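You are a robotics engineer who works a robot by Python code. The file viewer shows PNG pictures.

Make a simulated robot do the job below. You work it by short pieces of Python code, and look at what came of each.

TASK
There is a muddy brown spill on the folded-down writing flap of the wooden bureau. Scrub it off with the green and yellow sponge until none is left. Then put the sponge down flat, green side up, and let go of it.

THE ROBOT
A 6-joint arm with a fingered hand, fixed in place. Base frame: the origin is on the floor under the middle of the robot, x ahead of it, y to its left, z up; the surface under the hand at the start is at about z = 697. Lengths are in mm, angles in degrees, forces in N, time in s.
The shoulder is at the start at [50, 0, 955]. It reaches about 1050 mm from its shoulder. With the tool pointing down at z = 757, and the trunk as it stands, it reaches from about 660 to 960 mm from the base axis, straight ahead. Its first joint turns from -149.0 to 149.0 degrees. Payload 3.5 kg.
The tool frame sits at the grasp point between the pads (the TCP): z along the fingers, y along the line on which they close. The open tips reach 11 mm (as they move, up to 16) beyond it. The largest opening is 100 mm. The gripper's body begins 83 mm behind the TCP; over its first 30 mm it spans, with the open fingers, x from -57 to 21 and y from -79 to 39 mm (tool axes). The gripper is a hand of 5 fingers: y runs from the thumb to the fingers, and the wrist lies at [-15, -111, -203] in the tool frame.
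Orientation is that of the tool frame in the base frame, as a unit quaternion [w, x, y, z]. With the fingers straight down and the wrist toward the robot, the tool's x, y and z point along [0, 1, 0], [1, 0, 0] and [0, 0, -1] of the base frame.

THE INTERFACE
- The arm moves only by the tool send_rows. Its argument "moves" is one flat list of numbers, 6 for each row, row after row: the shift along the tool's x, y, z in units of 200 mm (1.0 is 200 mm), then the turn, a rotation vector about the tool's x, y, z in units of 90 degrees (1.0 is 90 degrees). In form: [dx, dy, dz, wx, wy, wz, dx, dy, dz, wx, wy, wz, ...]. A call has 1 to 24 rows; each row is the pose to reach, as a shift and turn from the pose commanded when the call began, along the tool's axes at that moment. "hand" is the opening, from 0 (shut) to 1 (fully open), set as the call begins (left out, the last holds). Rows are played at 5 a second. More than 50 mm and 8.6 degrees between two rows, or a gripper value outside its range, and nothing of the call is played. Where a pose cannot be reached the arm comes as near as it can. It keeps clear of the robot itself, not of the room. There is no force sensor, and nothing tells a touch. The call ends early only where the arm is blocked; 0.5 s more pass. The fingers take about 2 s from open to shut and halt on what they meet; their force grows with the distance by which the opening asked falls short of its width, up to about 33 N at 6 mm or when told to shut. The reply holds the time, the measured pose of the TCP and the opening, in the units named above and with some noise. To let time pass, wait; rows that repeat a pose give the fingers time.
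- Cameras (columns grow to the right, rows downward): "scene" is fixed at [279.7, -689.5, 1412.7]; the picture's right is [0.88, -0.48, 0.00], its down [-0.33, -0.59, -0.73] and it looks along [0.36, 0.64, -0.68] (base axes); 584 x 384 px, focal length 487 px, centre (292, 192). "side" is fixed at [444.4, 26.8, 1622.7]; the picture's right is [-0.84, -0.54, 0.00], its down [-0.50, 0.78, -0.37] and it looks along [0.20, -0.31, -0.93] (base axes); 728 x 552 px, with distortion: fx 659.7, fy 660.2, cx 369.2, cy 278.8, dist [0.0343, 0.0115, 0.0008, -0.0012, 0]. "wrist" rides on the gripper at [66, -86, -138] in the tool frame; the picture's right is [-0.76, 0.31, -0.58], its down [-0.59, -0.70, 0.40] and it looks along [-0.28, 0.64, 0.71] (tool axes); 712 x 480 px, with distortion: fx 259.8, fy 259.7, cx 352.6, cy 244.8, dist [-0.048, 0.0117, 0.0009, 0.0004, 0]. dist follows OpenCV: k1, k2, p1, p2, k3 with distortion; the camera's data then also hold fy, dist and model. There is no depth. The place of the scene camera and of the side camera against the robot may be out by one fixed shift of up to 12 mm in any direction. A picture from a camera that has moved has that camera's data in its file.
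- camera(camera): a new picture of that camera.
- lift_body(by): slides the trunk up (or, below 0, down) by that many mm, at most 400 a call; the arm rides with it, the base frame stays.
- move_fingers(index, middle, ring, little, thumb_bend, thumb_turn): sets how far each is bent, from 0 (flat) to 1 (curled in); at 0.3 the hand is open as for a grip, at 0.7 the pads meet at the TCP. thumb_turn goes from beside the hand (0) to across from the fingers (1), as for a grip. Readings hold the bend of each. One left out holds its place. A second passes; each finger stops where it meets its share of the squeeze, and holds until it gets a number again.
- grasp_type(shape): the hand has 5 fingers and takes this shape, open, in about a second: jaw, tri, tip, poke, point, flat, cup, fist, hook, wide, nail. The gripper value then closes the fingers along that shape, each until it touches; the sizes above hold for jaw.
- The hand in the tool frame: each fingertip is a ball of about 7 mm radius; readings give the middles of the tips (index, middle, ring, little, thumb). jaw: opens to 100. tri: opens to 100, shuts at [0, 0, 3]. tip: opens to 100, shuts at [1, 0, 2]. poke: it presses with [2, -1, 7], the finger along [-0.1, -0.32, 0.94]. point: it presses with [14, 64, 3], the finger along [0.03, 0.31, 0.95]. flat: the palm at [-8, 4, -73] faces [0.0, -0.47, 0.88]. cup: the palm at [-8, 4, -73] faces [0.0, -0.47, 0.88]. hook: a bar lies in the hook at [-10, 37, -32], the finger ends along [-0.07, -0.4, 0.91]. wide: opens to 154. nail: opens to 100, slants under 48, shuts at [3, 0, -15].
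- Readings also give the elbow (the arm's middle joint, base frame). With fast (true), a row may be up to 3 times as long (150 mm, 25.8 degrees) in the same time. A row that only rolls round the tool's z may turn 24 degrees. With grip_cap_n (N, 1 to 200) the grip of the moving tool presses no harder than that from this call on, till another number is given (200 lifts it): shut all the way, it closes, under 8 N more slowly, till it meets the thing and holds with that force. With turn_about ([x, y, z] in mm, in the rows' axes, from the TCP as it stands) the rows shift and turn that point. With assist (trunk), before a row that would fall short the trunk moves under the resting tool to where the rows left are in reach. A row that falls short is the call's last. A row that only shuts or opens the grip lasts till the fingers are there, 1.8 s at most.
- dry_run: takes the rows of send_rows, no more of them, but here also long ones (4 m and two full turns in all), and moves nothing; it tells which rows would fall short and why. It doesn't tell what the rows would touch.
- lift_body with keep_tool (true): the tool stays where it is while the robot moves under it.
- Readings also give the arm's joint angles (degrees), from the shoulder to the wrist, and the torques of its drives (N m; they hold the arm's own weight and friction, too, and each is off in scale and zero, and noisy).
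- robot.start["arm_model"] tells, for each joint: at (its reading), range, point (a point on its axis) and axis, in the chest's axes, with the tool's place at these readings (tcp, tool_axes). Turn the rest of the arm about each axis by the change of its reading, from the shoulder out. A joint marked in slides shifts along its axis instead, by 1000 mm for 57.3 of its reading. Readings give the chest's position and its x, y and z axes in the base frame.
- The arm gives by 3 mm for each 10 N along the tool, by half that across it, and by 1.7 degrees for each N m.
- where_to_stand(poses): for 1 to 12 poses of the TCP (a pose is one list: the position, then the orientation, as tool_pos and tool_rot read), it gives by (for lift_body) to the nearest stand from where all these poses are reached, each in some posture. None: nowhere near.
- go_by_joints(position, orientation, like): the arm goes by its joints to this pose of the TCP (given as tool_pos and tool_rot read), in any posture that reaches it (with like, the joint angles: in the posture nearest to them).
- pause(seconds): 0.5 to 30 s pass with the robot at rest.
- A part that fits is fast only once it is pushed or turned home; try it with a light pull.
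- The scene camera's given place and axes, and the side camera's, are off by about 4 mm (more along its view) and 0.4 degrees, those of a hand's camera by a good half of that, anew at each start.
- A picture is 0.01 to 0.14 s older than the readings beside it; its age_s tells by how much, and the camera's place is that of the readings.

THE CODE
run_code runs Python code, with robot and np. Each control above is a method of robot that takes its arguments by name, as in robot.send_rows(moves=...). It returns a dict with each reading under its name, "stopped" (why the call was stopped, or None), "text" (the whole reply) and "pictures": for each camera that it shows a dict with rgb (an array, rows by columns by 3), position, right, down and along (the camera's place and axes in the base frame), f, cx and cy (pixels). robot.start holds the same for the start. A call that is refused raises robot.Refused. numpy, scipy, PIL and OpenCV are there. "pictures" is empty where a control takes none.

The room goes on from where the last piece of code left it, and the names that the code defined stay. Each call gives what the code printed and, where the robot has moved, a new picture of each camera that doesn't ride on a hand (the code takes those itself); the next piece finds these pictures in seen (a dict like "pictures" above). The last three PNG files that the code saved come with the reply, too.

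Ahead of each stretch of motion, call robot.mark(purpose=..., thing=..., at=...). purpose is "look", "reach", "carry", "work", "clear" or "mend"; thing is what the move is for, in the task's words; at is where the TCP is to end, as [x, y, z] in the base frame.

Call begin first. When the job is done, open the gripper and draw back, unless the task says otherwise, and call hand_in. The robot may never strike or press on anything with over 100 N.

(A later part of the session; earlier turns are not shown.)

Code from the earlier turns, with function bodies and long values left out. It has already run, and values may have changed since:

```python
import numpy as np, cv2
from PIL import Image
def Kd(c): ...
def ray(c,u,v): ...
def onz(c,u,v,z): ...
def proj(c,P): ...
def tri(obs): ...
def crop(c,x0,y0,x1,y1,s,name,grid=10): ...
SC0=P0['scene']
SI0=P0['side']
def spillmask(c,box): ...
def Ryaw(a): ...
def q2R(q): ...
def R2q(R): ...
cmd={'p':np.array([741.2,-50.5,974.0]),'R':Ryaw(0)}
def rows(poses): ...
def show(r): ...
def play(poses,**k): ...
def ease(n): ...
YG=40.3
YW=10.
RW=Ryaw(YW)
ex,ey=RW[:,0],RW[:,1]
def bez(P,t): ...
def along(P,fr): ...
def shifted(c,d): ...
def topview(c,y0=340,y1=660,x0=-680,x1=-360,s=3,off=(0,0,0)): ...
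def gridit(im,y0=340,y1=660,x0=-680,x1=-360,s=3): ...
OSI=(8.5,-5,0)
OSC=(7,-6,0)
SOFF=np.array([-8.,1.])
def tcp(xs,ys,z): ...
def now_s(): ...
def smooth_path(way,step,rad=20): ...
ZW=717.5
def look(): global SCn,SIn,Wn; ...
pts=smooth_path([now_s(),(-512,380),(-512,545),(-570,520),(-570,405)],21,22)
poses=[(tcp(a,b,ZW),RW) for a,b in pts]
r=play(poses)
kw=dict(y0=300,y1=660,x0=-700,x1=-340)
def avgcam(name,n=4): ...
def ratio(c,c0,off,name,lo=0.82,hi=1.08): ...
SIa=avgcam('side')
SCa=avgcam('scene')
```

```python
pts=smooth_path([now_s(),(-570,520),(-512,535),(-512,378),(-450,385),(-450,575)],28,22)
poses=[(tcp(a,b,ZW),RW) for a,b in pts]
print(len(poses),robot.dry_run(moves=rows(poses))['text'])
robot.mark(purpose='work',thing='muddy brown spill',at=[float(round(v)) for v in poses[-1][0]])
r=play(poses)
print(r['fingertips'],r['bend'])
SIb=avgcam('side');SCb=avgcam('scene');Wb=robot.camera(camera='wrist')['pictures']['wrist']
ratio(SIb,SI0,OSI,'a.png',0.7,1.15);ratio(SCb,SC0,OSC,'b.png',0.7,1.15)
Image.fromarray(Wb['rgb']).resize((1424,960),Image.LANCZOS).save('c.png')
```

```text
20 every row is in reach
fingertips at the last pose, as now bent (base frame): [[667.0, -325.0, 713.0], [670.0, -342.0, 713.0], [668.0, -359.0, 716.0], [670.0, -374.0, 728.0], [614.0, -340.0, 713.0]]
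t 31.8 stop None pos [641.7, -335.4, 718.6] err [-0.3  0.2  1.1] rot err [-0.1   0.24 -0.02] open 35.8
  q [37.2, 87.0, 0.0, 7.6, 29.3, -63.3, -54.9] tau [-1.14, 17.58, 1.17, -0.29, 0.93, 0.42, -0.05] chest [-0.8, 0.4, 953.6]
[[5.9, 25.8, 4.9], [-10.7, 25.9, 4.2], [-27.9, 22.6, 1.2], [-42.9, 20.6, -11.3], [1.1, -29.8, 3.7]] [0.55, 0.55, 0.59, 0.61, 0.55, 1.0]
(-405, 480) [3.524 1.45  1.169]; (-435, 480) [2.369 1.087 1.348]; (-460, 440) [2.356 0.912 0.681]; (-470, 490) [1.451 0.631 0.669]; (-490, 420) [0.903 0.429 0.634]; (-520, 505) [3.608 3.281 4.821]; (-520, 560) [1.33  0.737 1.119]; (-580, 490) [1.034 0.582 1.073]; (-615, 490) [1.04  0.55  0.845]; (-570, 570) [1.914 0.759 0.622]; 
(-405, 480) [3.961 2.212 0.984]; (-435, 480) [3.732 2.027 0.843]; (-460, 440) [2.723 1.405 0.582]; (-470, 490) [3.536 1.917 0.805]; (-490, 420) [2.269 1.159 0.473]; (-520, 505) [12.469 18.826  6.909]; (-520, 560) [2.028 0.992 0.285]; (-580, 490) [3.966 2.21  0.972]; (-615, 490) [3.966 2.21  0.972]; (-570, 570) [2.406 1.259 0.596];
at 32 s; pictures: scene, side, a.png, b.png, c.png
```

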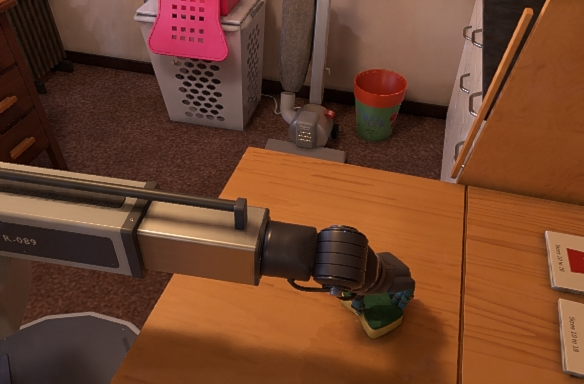

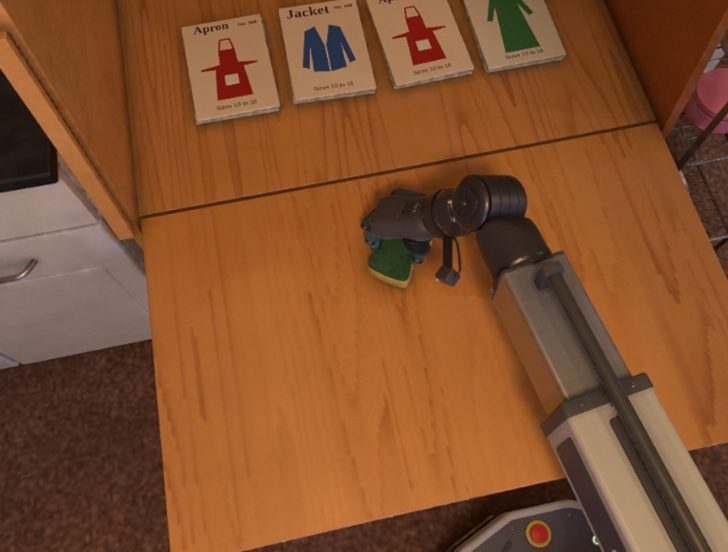

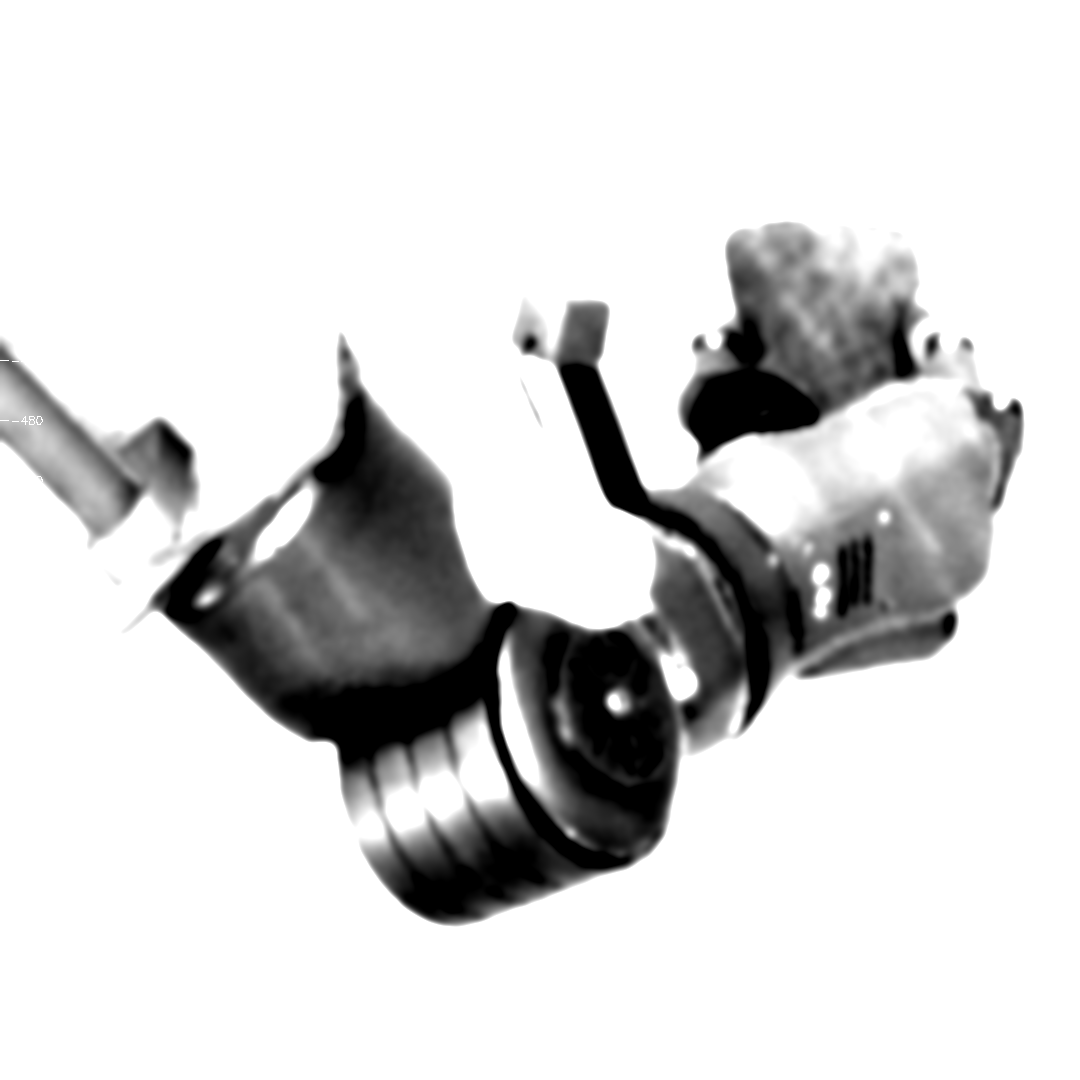

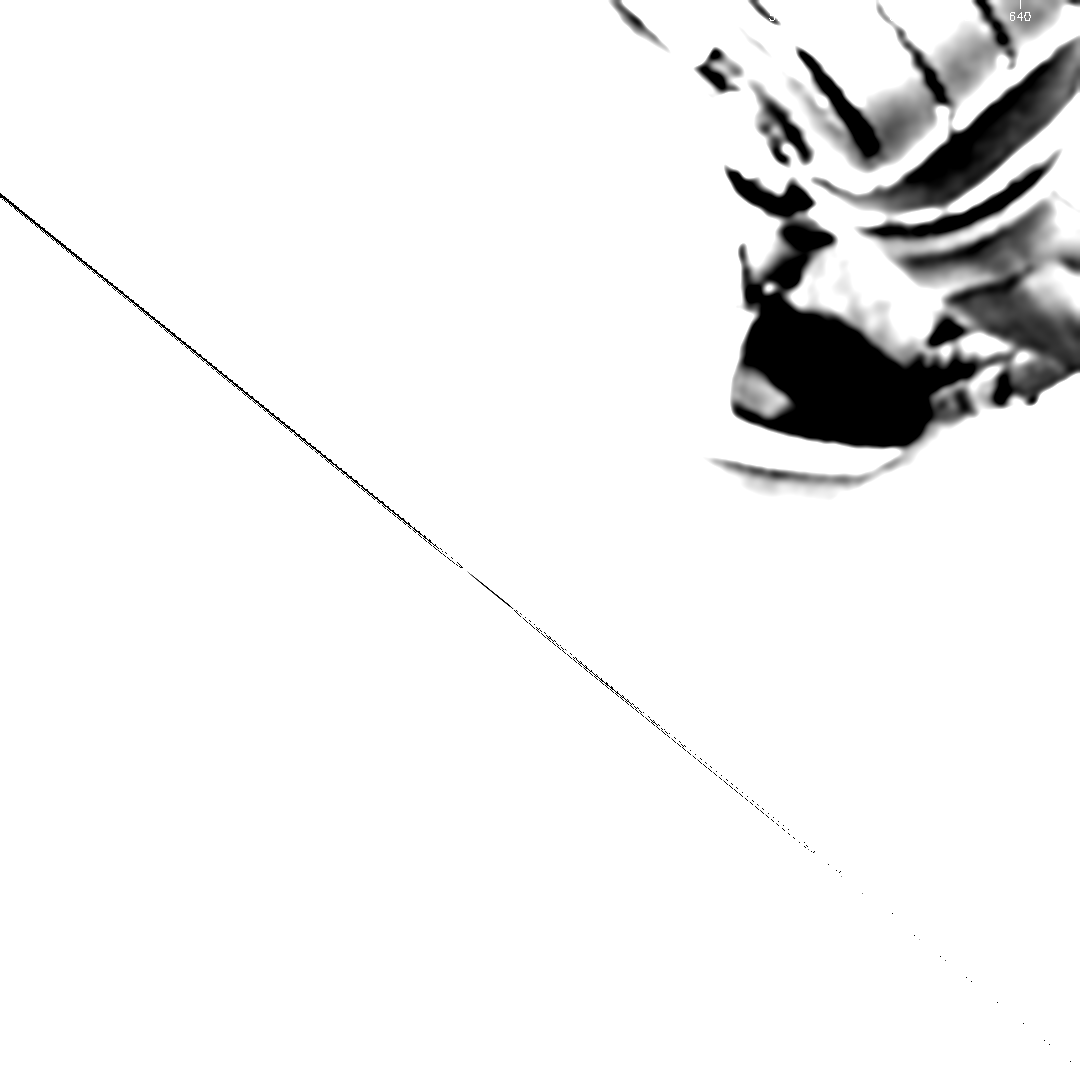

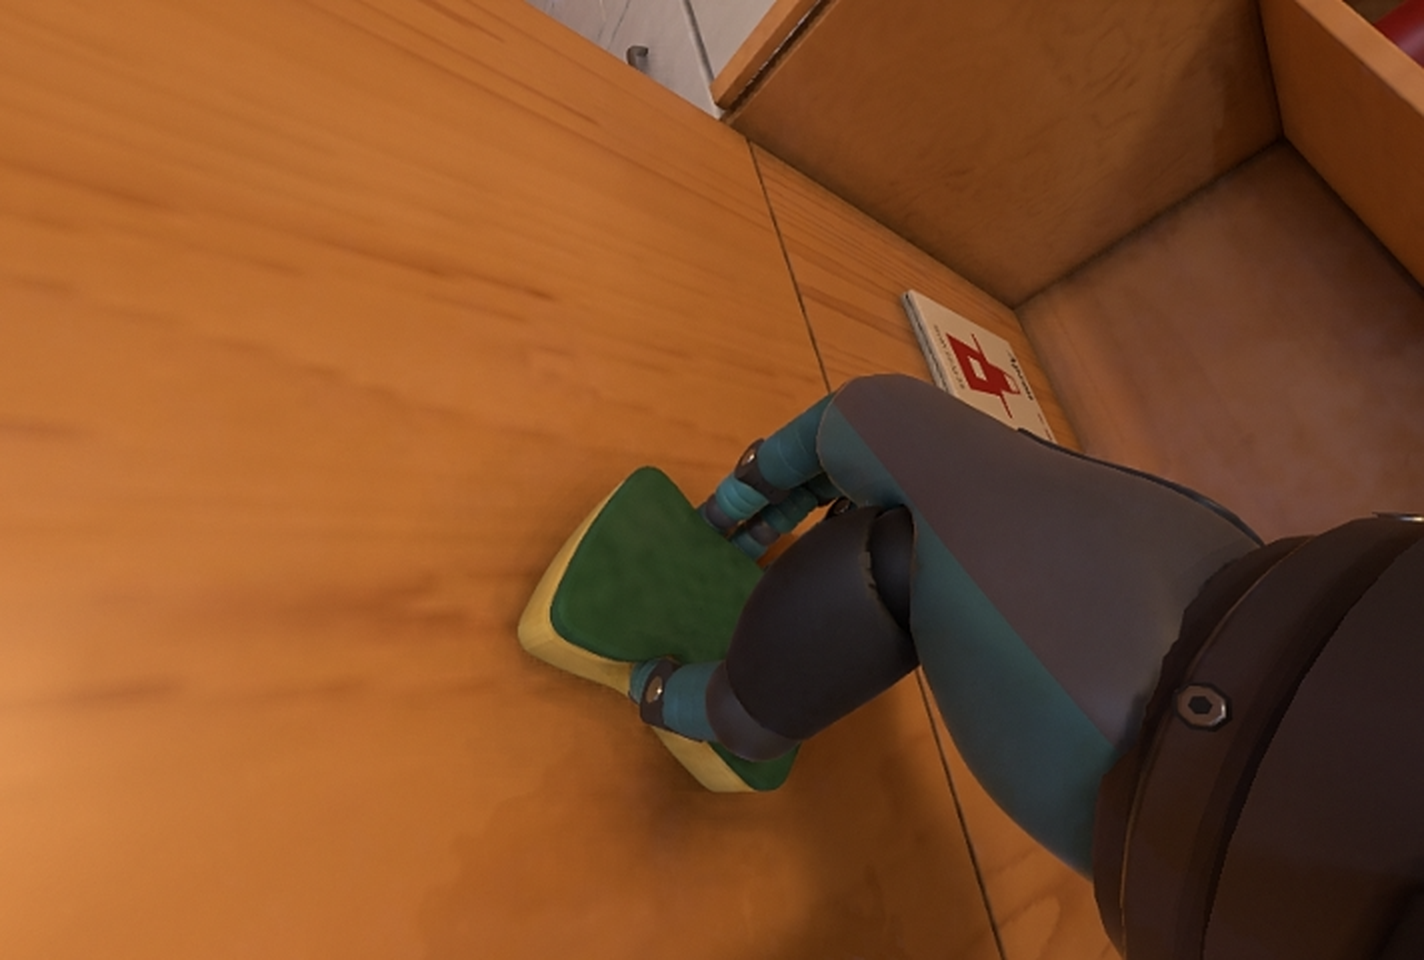

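```python
def ratio2(c,c0,off,name=None,lo=0.8,hi=1.1,refp=(-405,470)):
    a=topview(dict(c,rgb=c['rgb'].astype(np.float32)),off=off,**kw);b=topview(dict(c0,rgb=c0['rgb'].astype(np.float32)),off=off,**kw)
    a=cv2.GaussianBlur(a,(0,0),2);b=cv2.GaussianBlur(b,(0,0),2)
    q=(a+1)/(b+1)
    def at(x,y,h=3): return q[int((kw['x1']-x-h)*3):int((kw['x1']-x+h)*3),int((y-kw['y0']-h)*3):int((y-kw['y0']+h)*3)].reshape(-1,3).mean(0)
    for o,i in [((-411,478),(-428,478)),((-426,428),(-442,428)),((-418,497),(-433,497))]: print((at(*i)/at(*o)).round(3),end=' ')
    print()
    if name:
        g=(q/at(*refp))[...,:2].mean(-1)
        im=np.clip((g-lo)/(hi-lo)*255,0,255).astype(np.uint8)
        Image.fromarray(gridit(np.dstack([im]*3),**kw)).save(name)
ratio2(SIa,SI0,OSI);ratio2(SIb,SI0,OSI,'a.png');ratio2(SCa,SC0,OSC);ratio2(SCb,SC0,OSC,'b.png',0.6,1.15)
Image.fromarray(gridit(topview(Wb,**kw),**kw)).save('c.png')
```

```text
[0.941 0.91  0.84 ] [0.942 0.908 0.838] [0.94  0.904 0.845] 
[0.95  0.925 0.867] [0.786 0.751 0.678] [0.925 0.981 1.395] 
[0.94  0.905 0.831] [0.943 0.903 0.84 ] [0.935 0.891 0.827] 
[0.951 0.928 0.871] [0.8   0.75  0.686] [0.949 0.917 0.867]
at 32 s; pictures: a.png, b.png, c.png
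```

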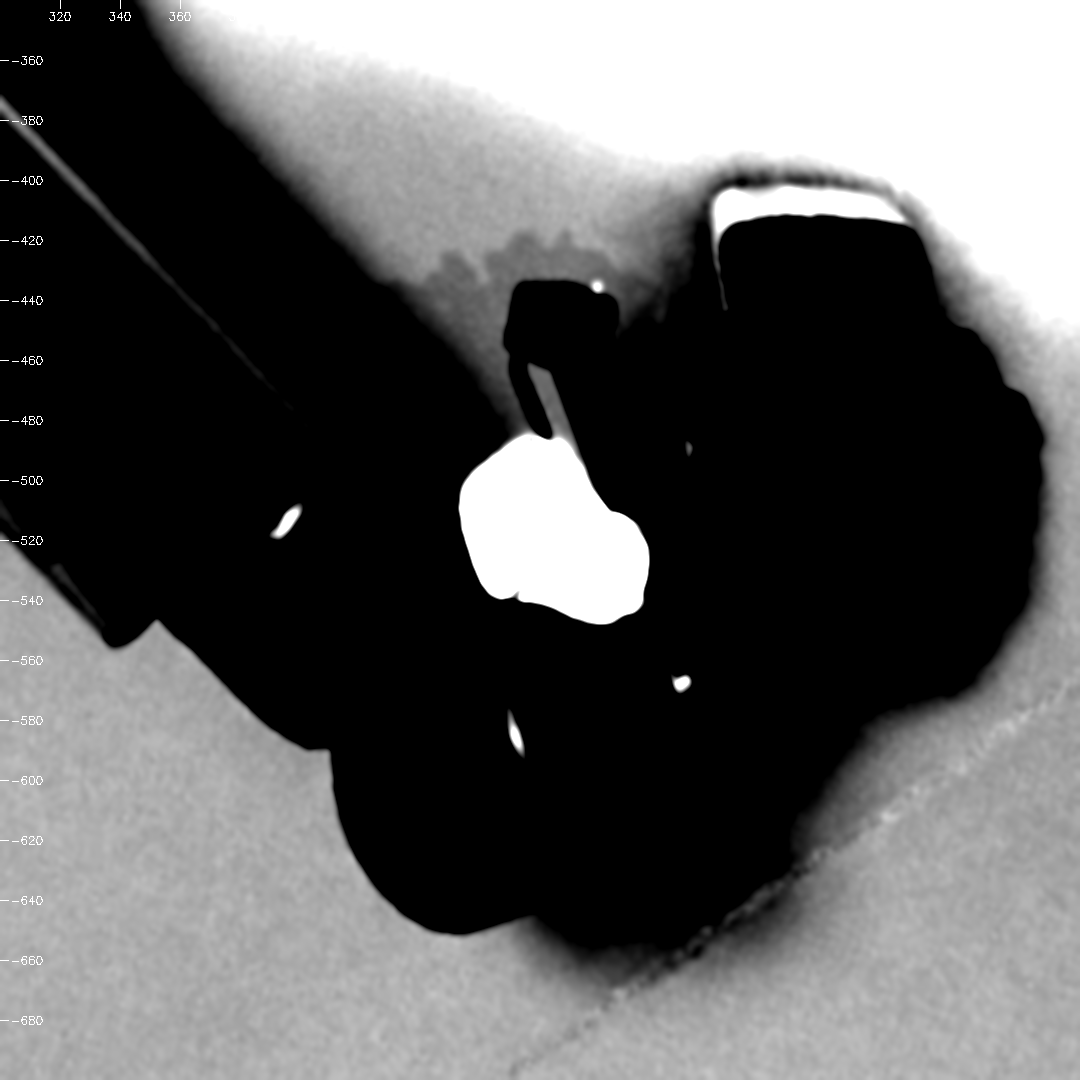

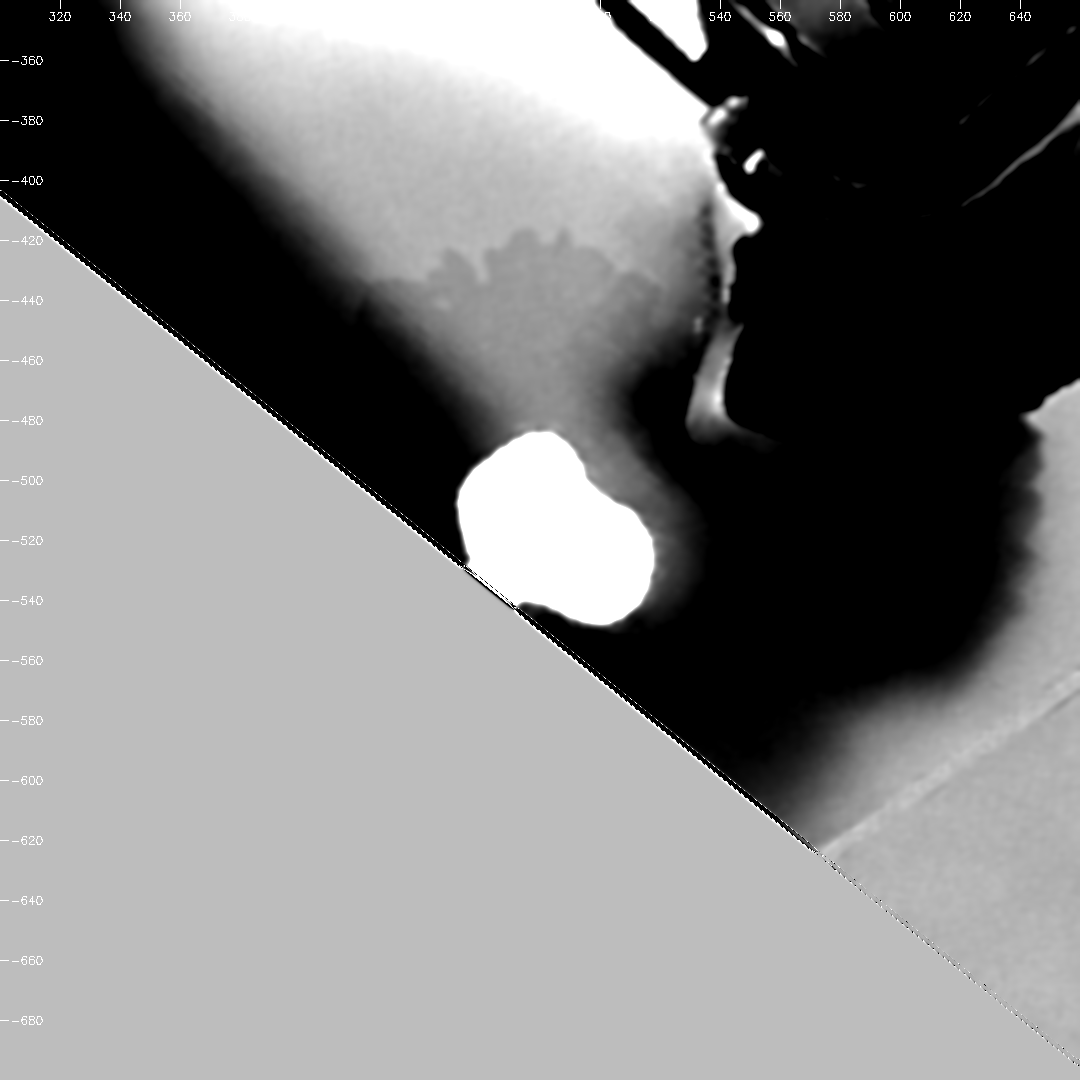

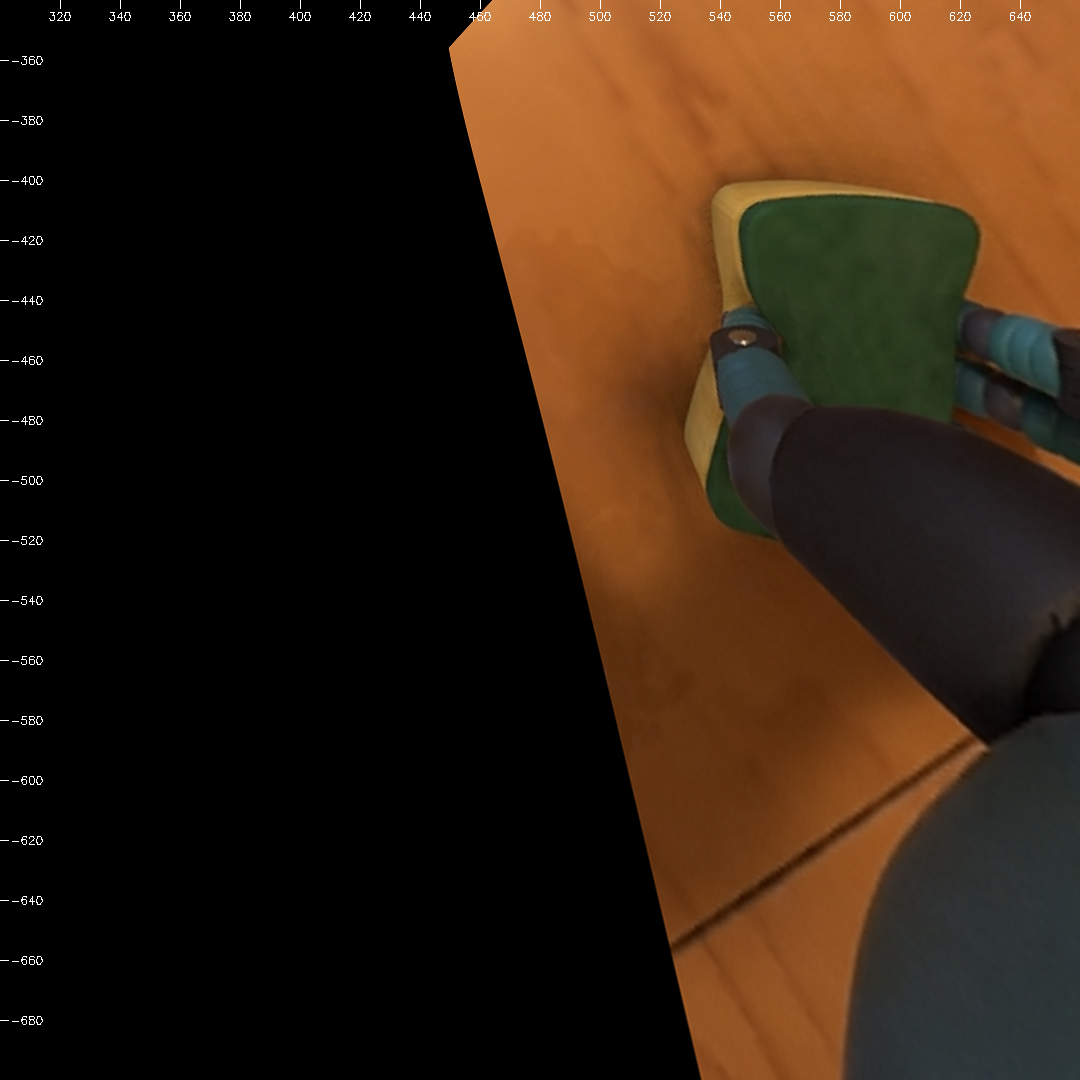

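```python
pA=cmd['p'].copy(); pB=np.array([810.,-58.,721.0])
fr=list(ease(11))
pts,L=along([pA,pA+[0,0,55],pB+[0,0,65],pB+[0,0,4]],fr)
poses=[(p,Ryaw(YW+(YG-YW)*np.clip((f-0.04)/0.9,0,1))) for p,f in zip(pts,fr)]+[(pB,Ryaw(YG))]
print(L,np.array(pts).round(0).tolist())
print(robot.dry_run(moves=rows(poses))['text'])
robot.mark(purpose='carry',thing='green and yellow sponge',at=[810,-58,721])
r=play(poses)
print(r['fingertips'],r['bend'])
SIc_=avgcam('side');SCc_=avgcam('scene');Wc=robot.camera(camera='wrist')['pictures']['wrist']
ratio2(SIc_,SI0,OSI,'a.png',0.85,1.1);ratio2(SCc_,SC0,OSC)
Image.fromarray(gridit(topview(dict(SIc_,rgb=SIc_['rgb'].astype(np.uint8)),off=OSI,**kw),**kw)).save('b.png')
Image.fromarray(Wc['rgb']).resize((1424,960),Image.LANCZOS).save('c.png')
```

```text
352.73539490884383 [[647.0, -327.0, 734.0], [660.0, -306.0, 746.0], [677.0, -279.0, 754.0], [695.0, -247.0, 760.0], [716.0, -214.0, 764.0], [736.0, -180.0, 765.0], [757.0, -146.0, 764.0], [776.0, -115.0, 760.0], [792.0, -88.0, 753.0], [805.0, -66.0, 742.0], [810.0, -58.0, 725.0]]
every row is in reach
fingertips at the last pose, as now bent (base frame): [[826.0, -37.0, 717.0], [837.0, -50.0, 717.0], [845.0, -65.0, 720.0], [854.0, -77.0, 732.0], [786.0, -77.0, 717.0]]
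t 34.7 stop None pos [810.8, -56.4, 720.6] err [ 0.8  1.6 -0.4] rot err [-0.01  0.26 -0.1 ] open 35.2
  q [11.5, 87.5, 0.0, 12.7, 31.0, -66.1, -59.0] tau [-0.95, 19.07, 1.36, -0.36, 0.51, 0.37, 0.03] chest [-1.1, 0.3, 954.7]
[[5.9, 25.8, 4.9], [-10.7, 25.9, 4.2], [-27.9, 22.6, 1.2], [-42.9, 20.6, -11.3], [1.1, -29.8, 3.7]] [0.55, 0.55, 0.58, 0.61, 0.56, 1.0]
[0.966 0.944 0.896] [0.969 0.946 0.901] [0.958 0.938 0.909] 
[0.96  0.94  0.897] [0.968 0.944 0.903] [0.953 0.929 0.887]
at 35 s; pictures: scene, side, a.png, b.png, c.png
```

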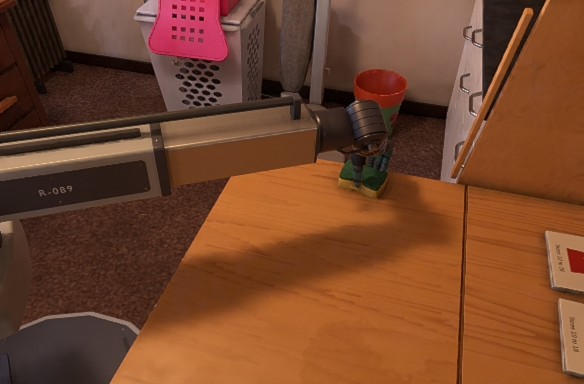

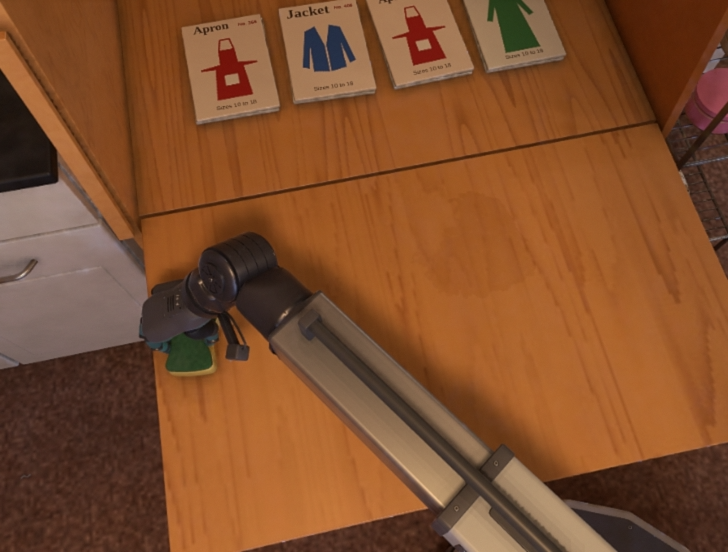

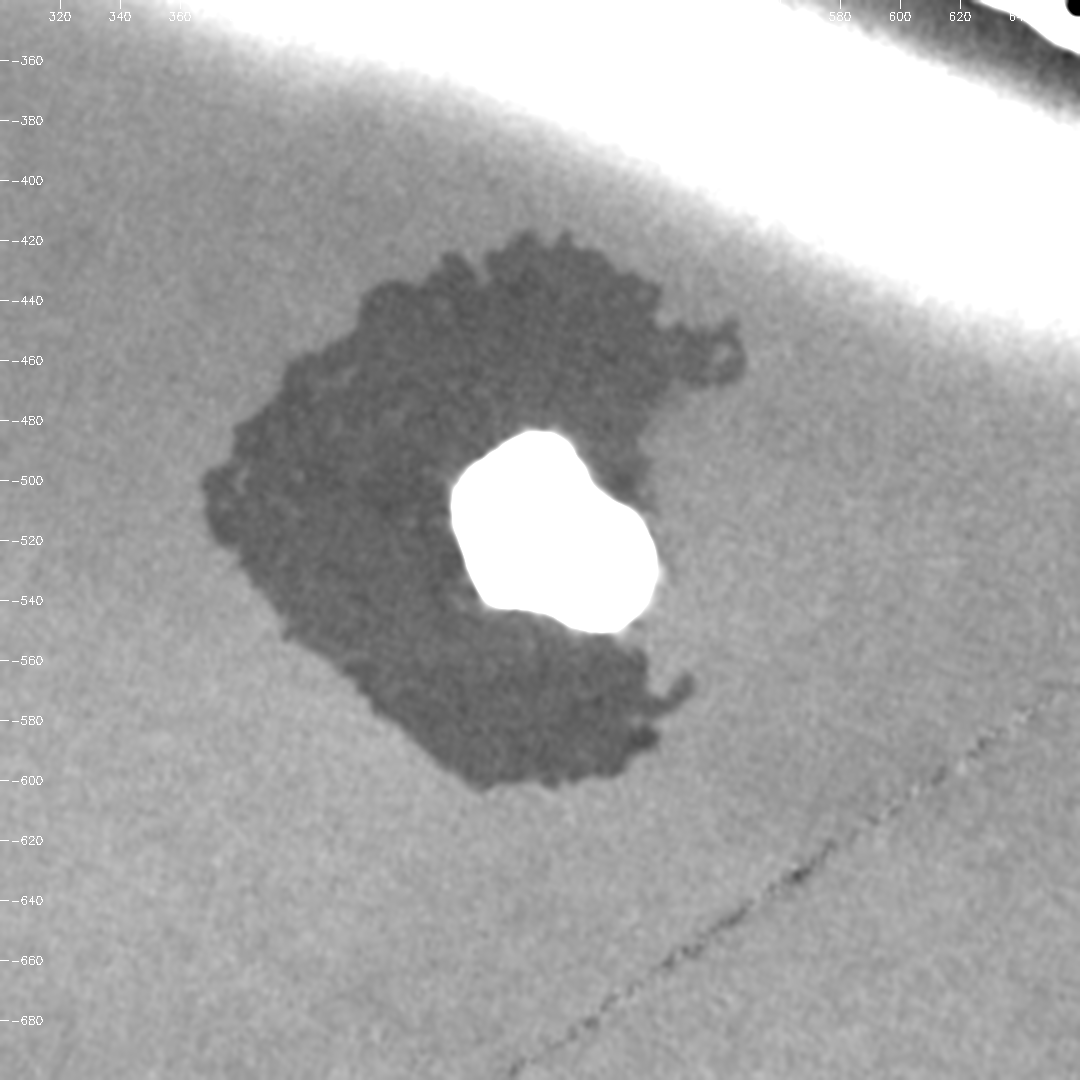

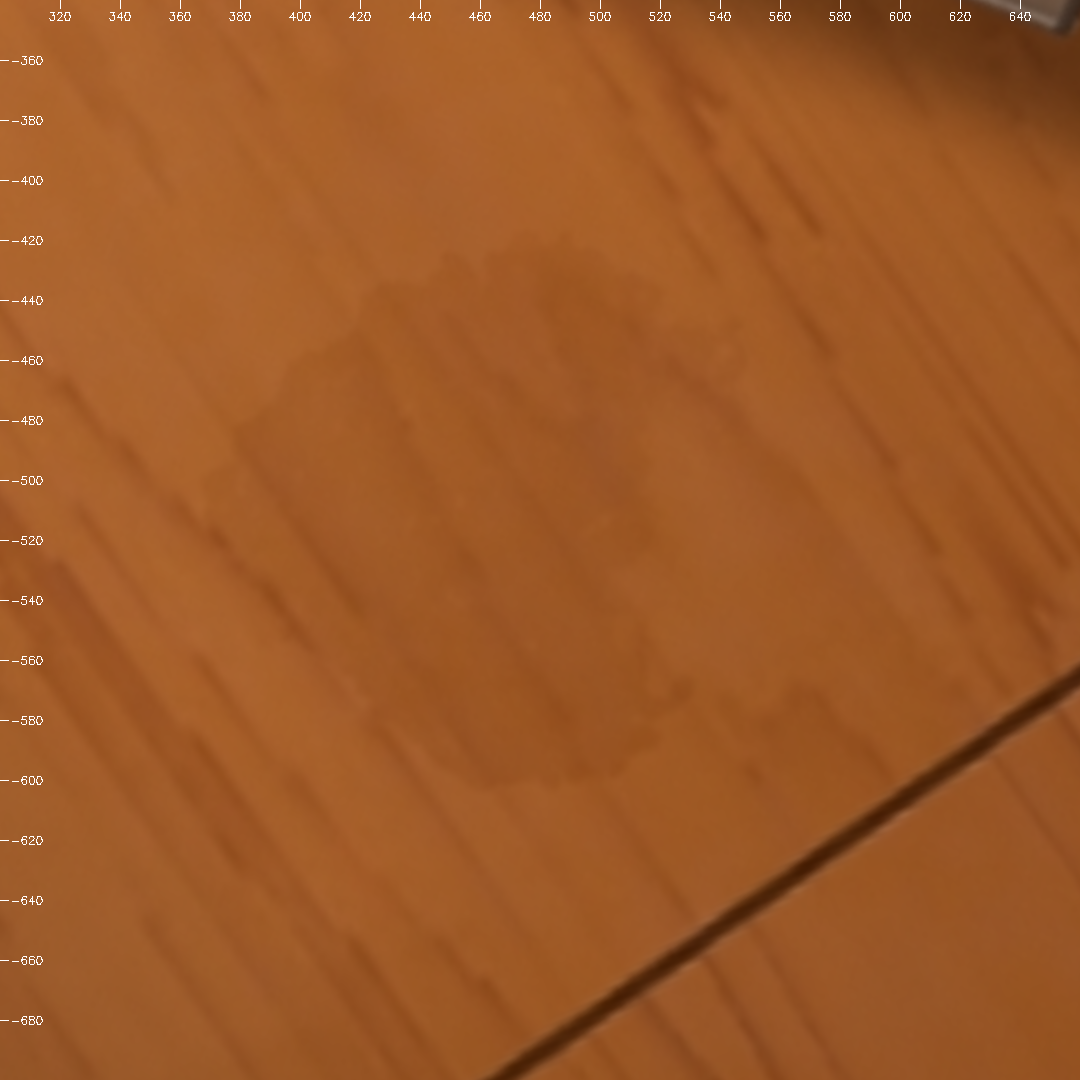

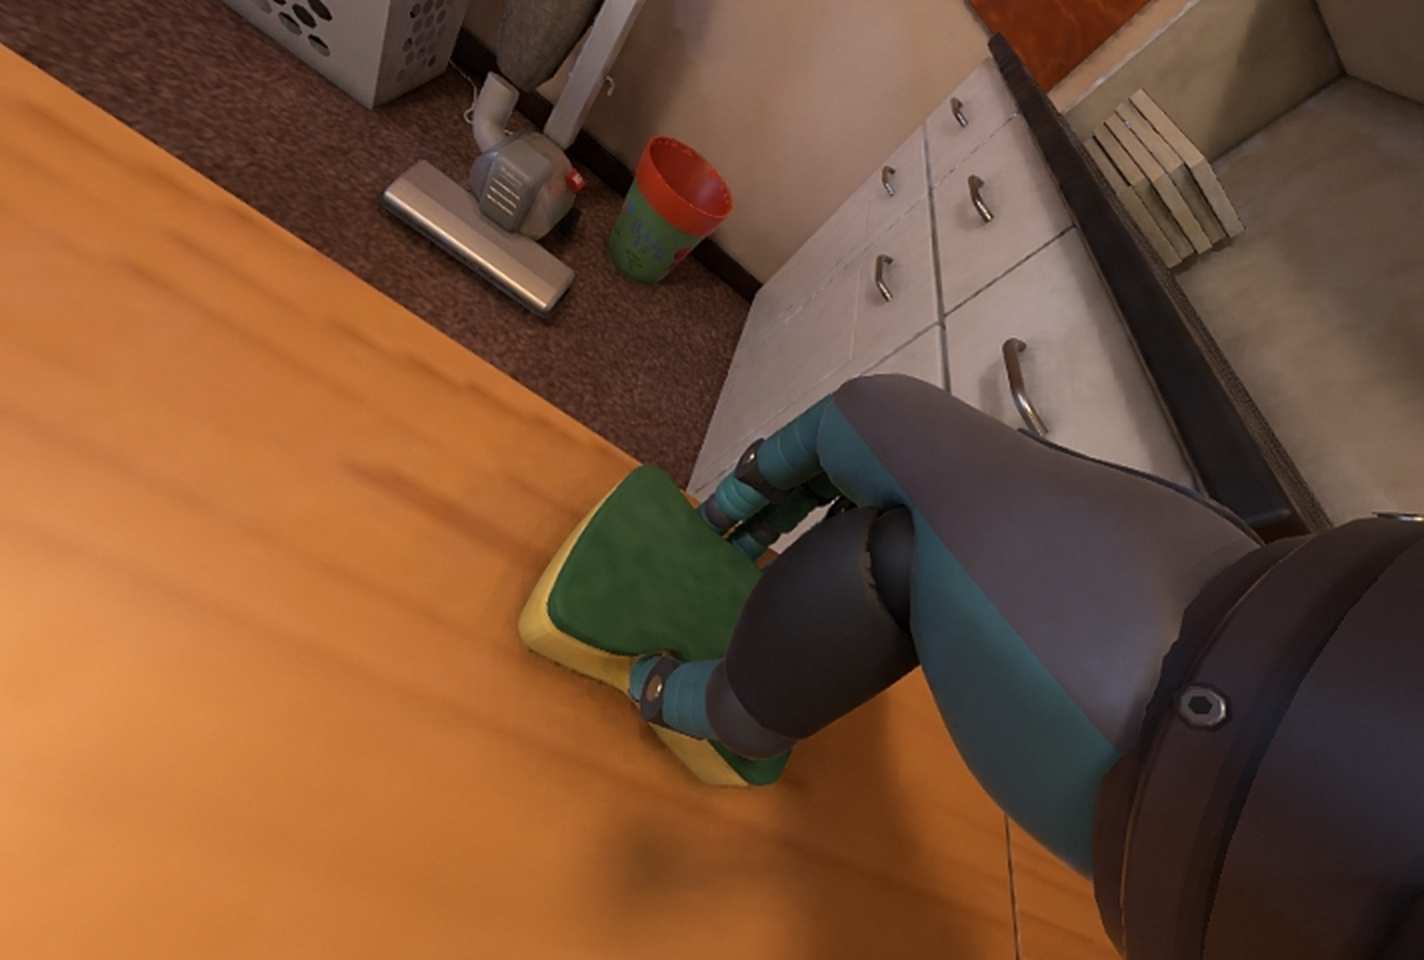

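```python
pB=cmd['p'].copy();RG=Ryaw(YG)
robot.mark(purpose='clear',thing='green and yellow sponge',at=[785,-55,870])
r=play([(pB,RG)],hand=1.0)
print(r['fingertips'])
if r['opening']>85:
    pE=np.array([785.,-55.,870.])
    pts,L=along([pB,pB+[0,0,90],pE],list(ease(6)))
    r=play([(p,RG) for p in pts])
SId=avgcam('side');SCd=avgcam('scene');Wd=robot.camera(camera='wrist')['pictures']['wrist']
ratio2(SId,SI0,OSI,'a.png',0.85,1.1);ratio2(SCd,SC0,OSC)
crop(dict(SCd,rgb=SCd['rgb'].astype(np.uint8)),300,120,440,230,7,'b.png')
Image.fromarray(Wd['rgb']).resize((1424,960),Image.LANCZOS).save('c.png')
```

```text
t 36.6 stop None pos [810.1, -58.3, 720.4] err [ 0.1 -0.3 -0.6] rot err [ 0.05  0.1  -0.1 ] open 98.4
  q [11.6, 87.4, 0.0, 12.7, 31.1, -66.1, -59.2] tau [0.52, 21.62, 1.06, -2.66, 0.77, 0.26, 0.07] chest [-0.9, 0.3, 954.7]
[[6.6, 55.0, 0.2], [-10.3, 57.3, 3.0], [-27.4, 56.5, 0.1], [-42.5, 53.9, -21.0], [0.2, -57.9, 2.9]]
t 38.2 stop None pos [784.8, -55.7, 867.3] err [-0.2 -0.7 -2.7] rot err [-0.1   0.05 -0.1 ] open 98.4
  q [11.9, 99.8, 0.0, 11.7, 29.1, -76.9, -52.9] tau [-0.35, 20.59, 1.01, 4.58, 0.78, 0.34, 0.18] chest [-1.0, 0.3, 954.7]
[0.985 0.967 0.93 ] [0.977 0.96  0.923] [0.979 0.965 0.948] 
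[0.974 0.961 0.928] [0.976 0.962 0.929] [0.974 0.953 0.916]
at 38 s; pictures: scene, side, a.png, b.png, c.png
```

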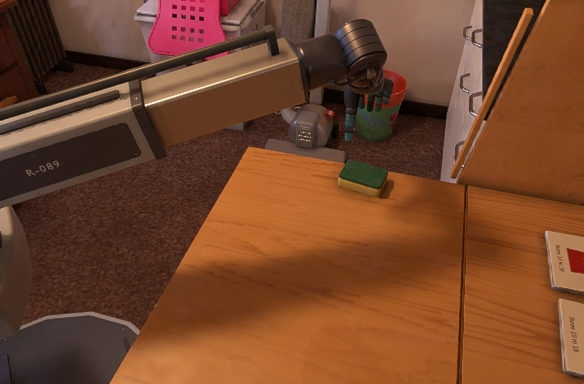

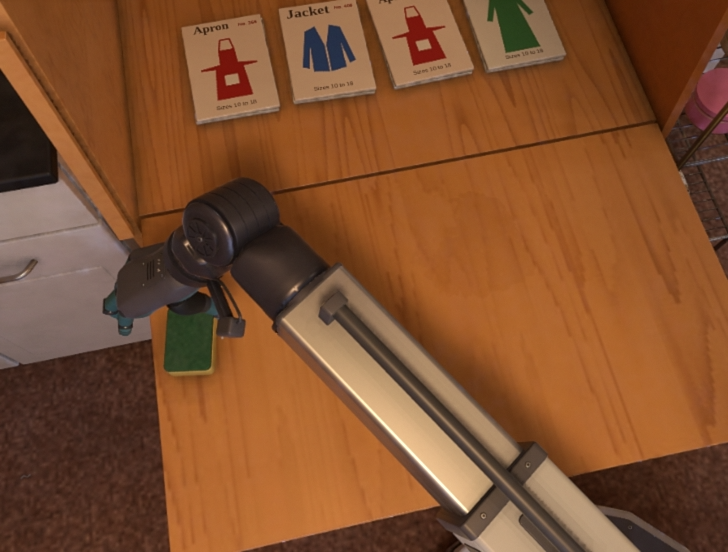

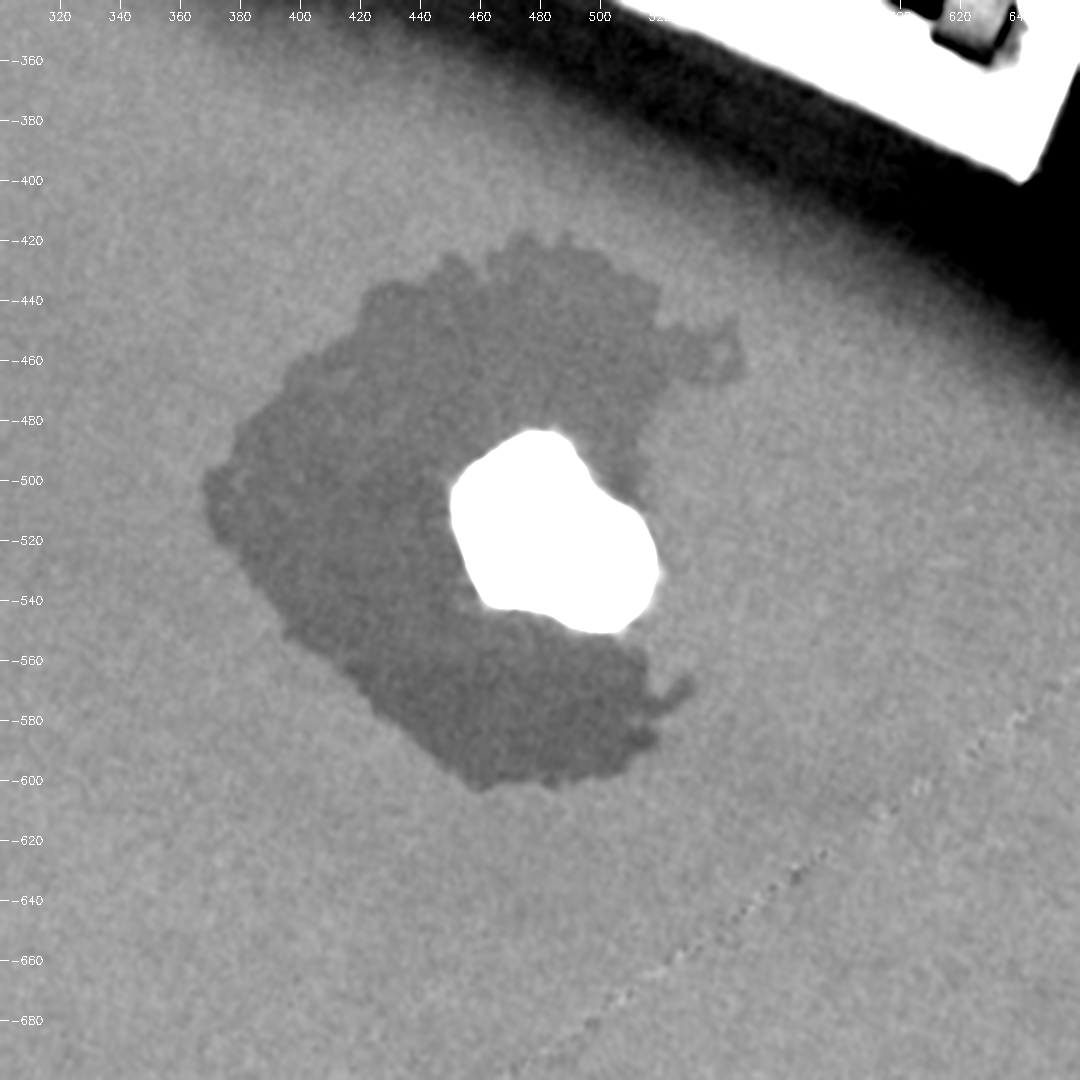

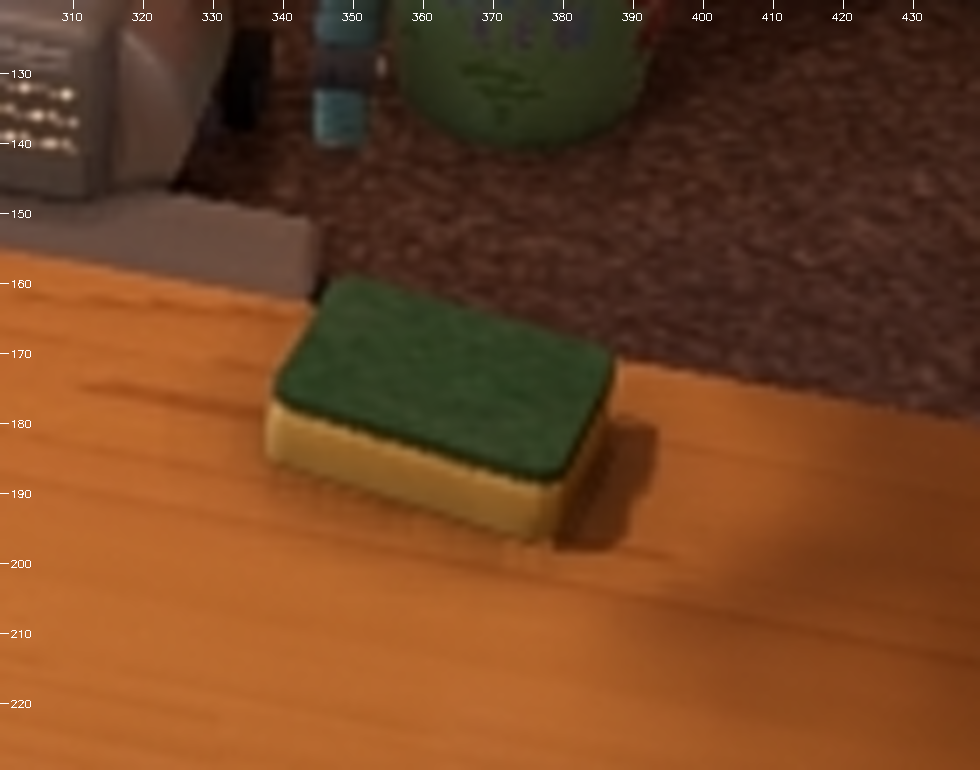

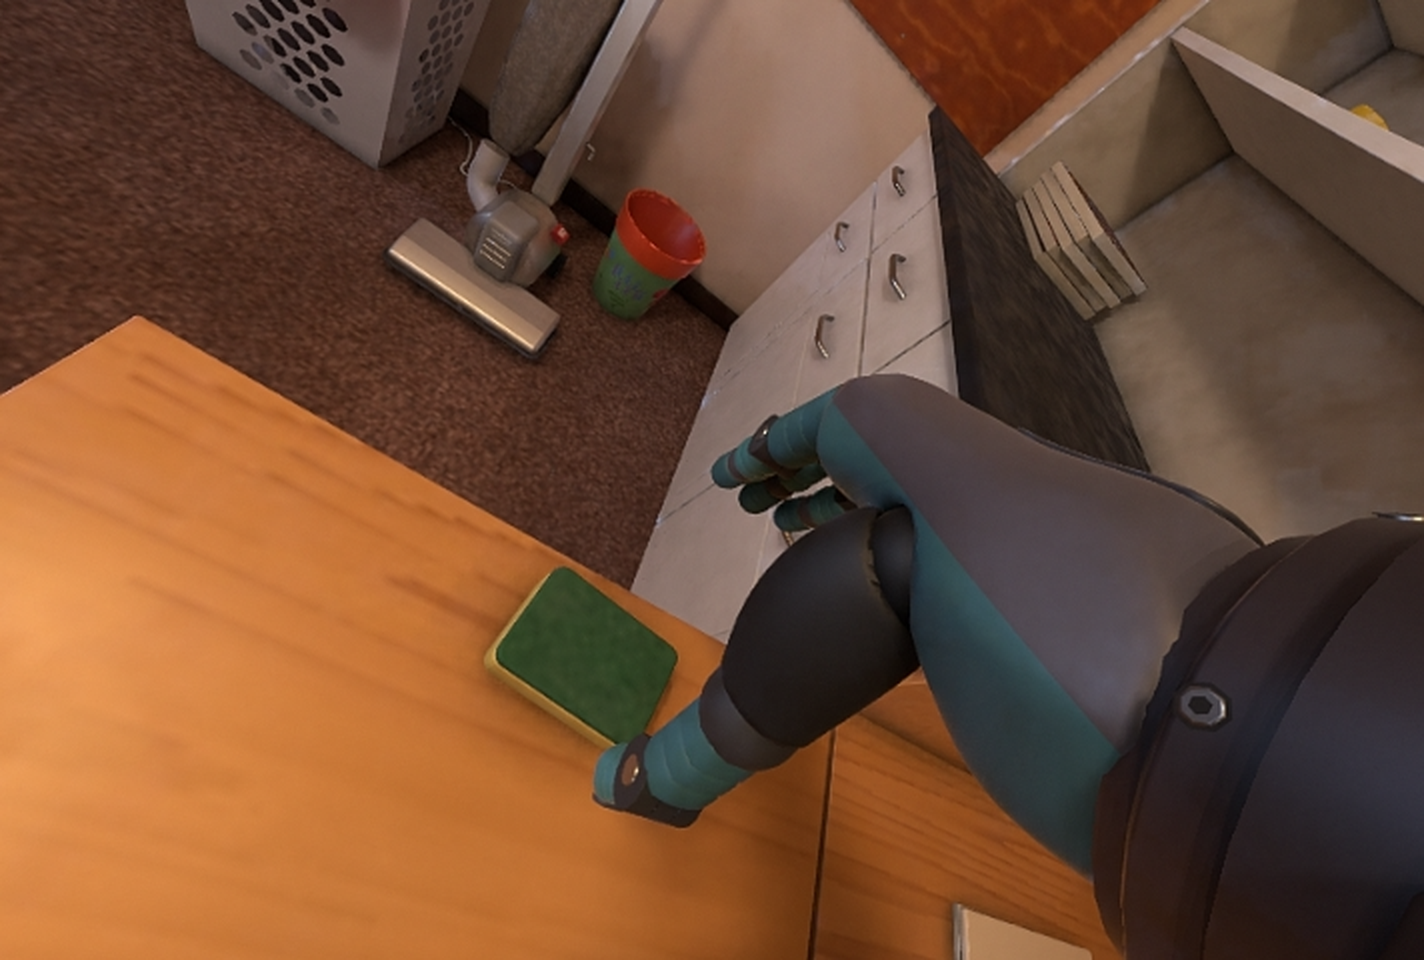

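```python
r=robot.pause(seconds=13)
SIe=avgcam('side');SCe=avgcam('scene')
ratio2(SIe,SI0,OSI,'a.png',0.85,1.1);ratio2(SCe,SC0,OSC)
Image.fromarray(gridit(topview(dict(SIe,rgb=SIe['rgb'].astype(np.uint8)),off=OSI,**kw),**kw)).save('b.png')
```

```text
[1.005 0.999 0.985] [0.999 0.995 0.99 ] [0.999 1.001 1.013] 
[0.997 0.996 0.981] [0.999 0.999 0.994] [0.996 0.989 0.99 ]
at 51 s; pictures: scene, side, a.png, b.png
```

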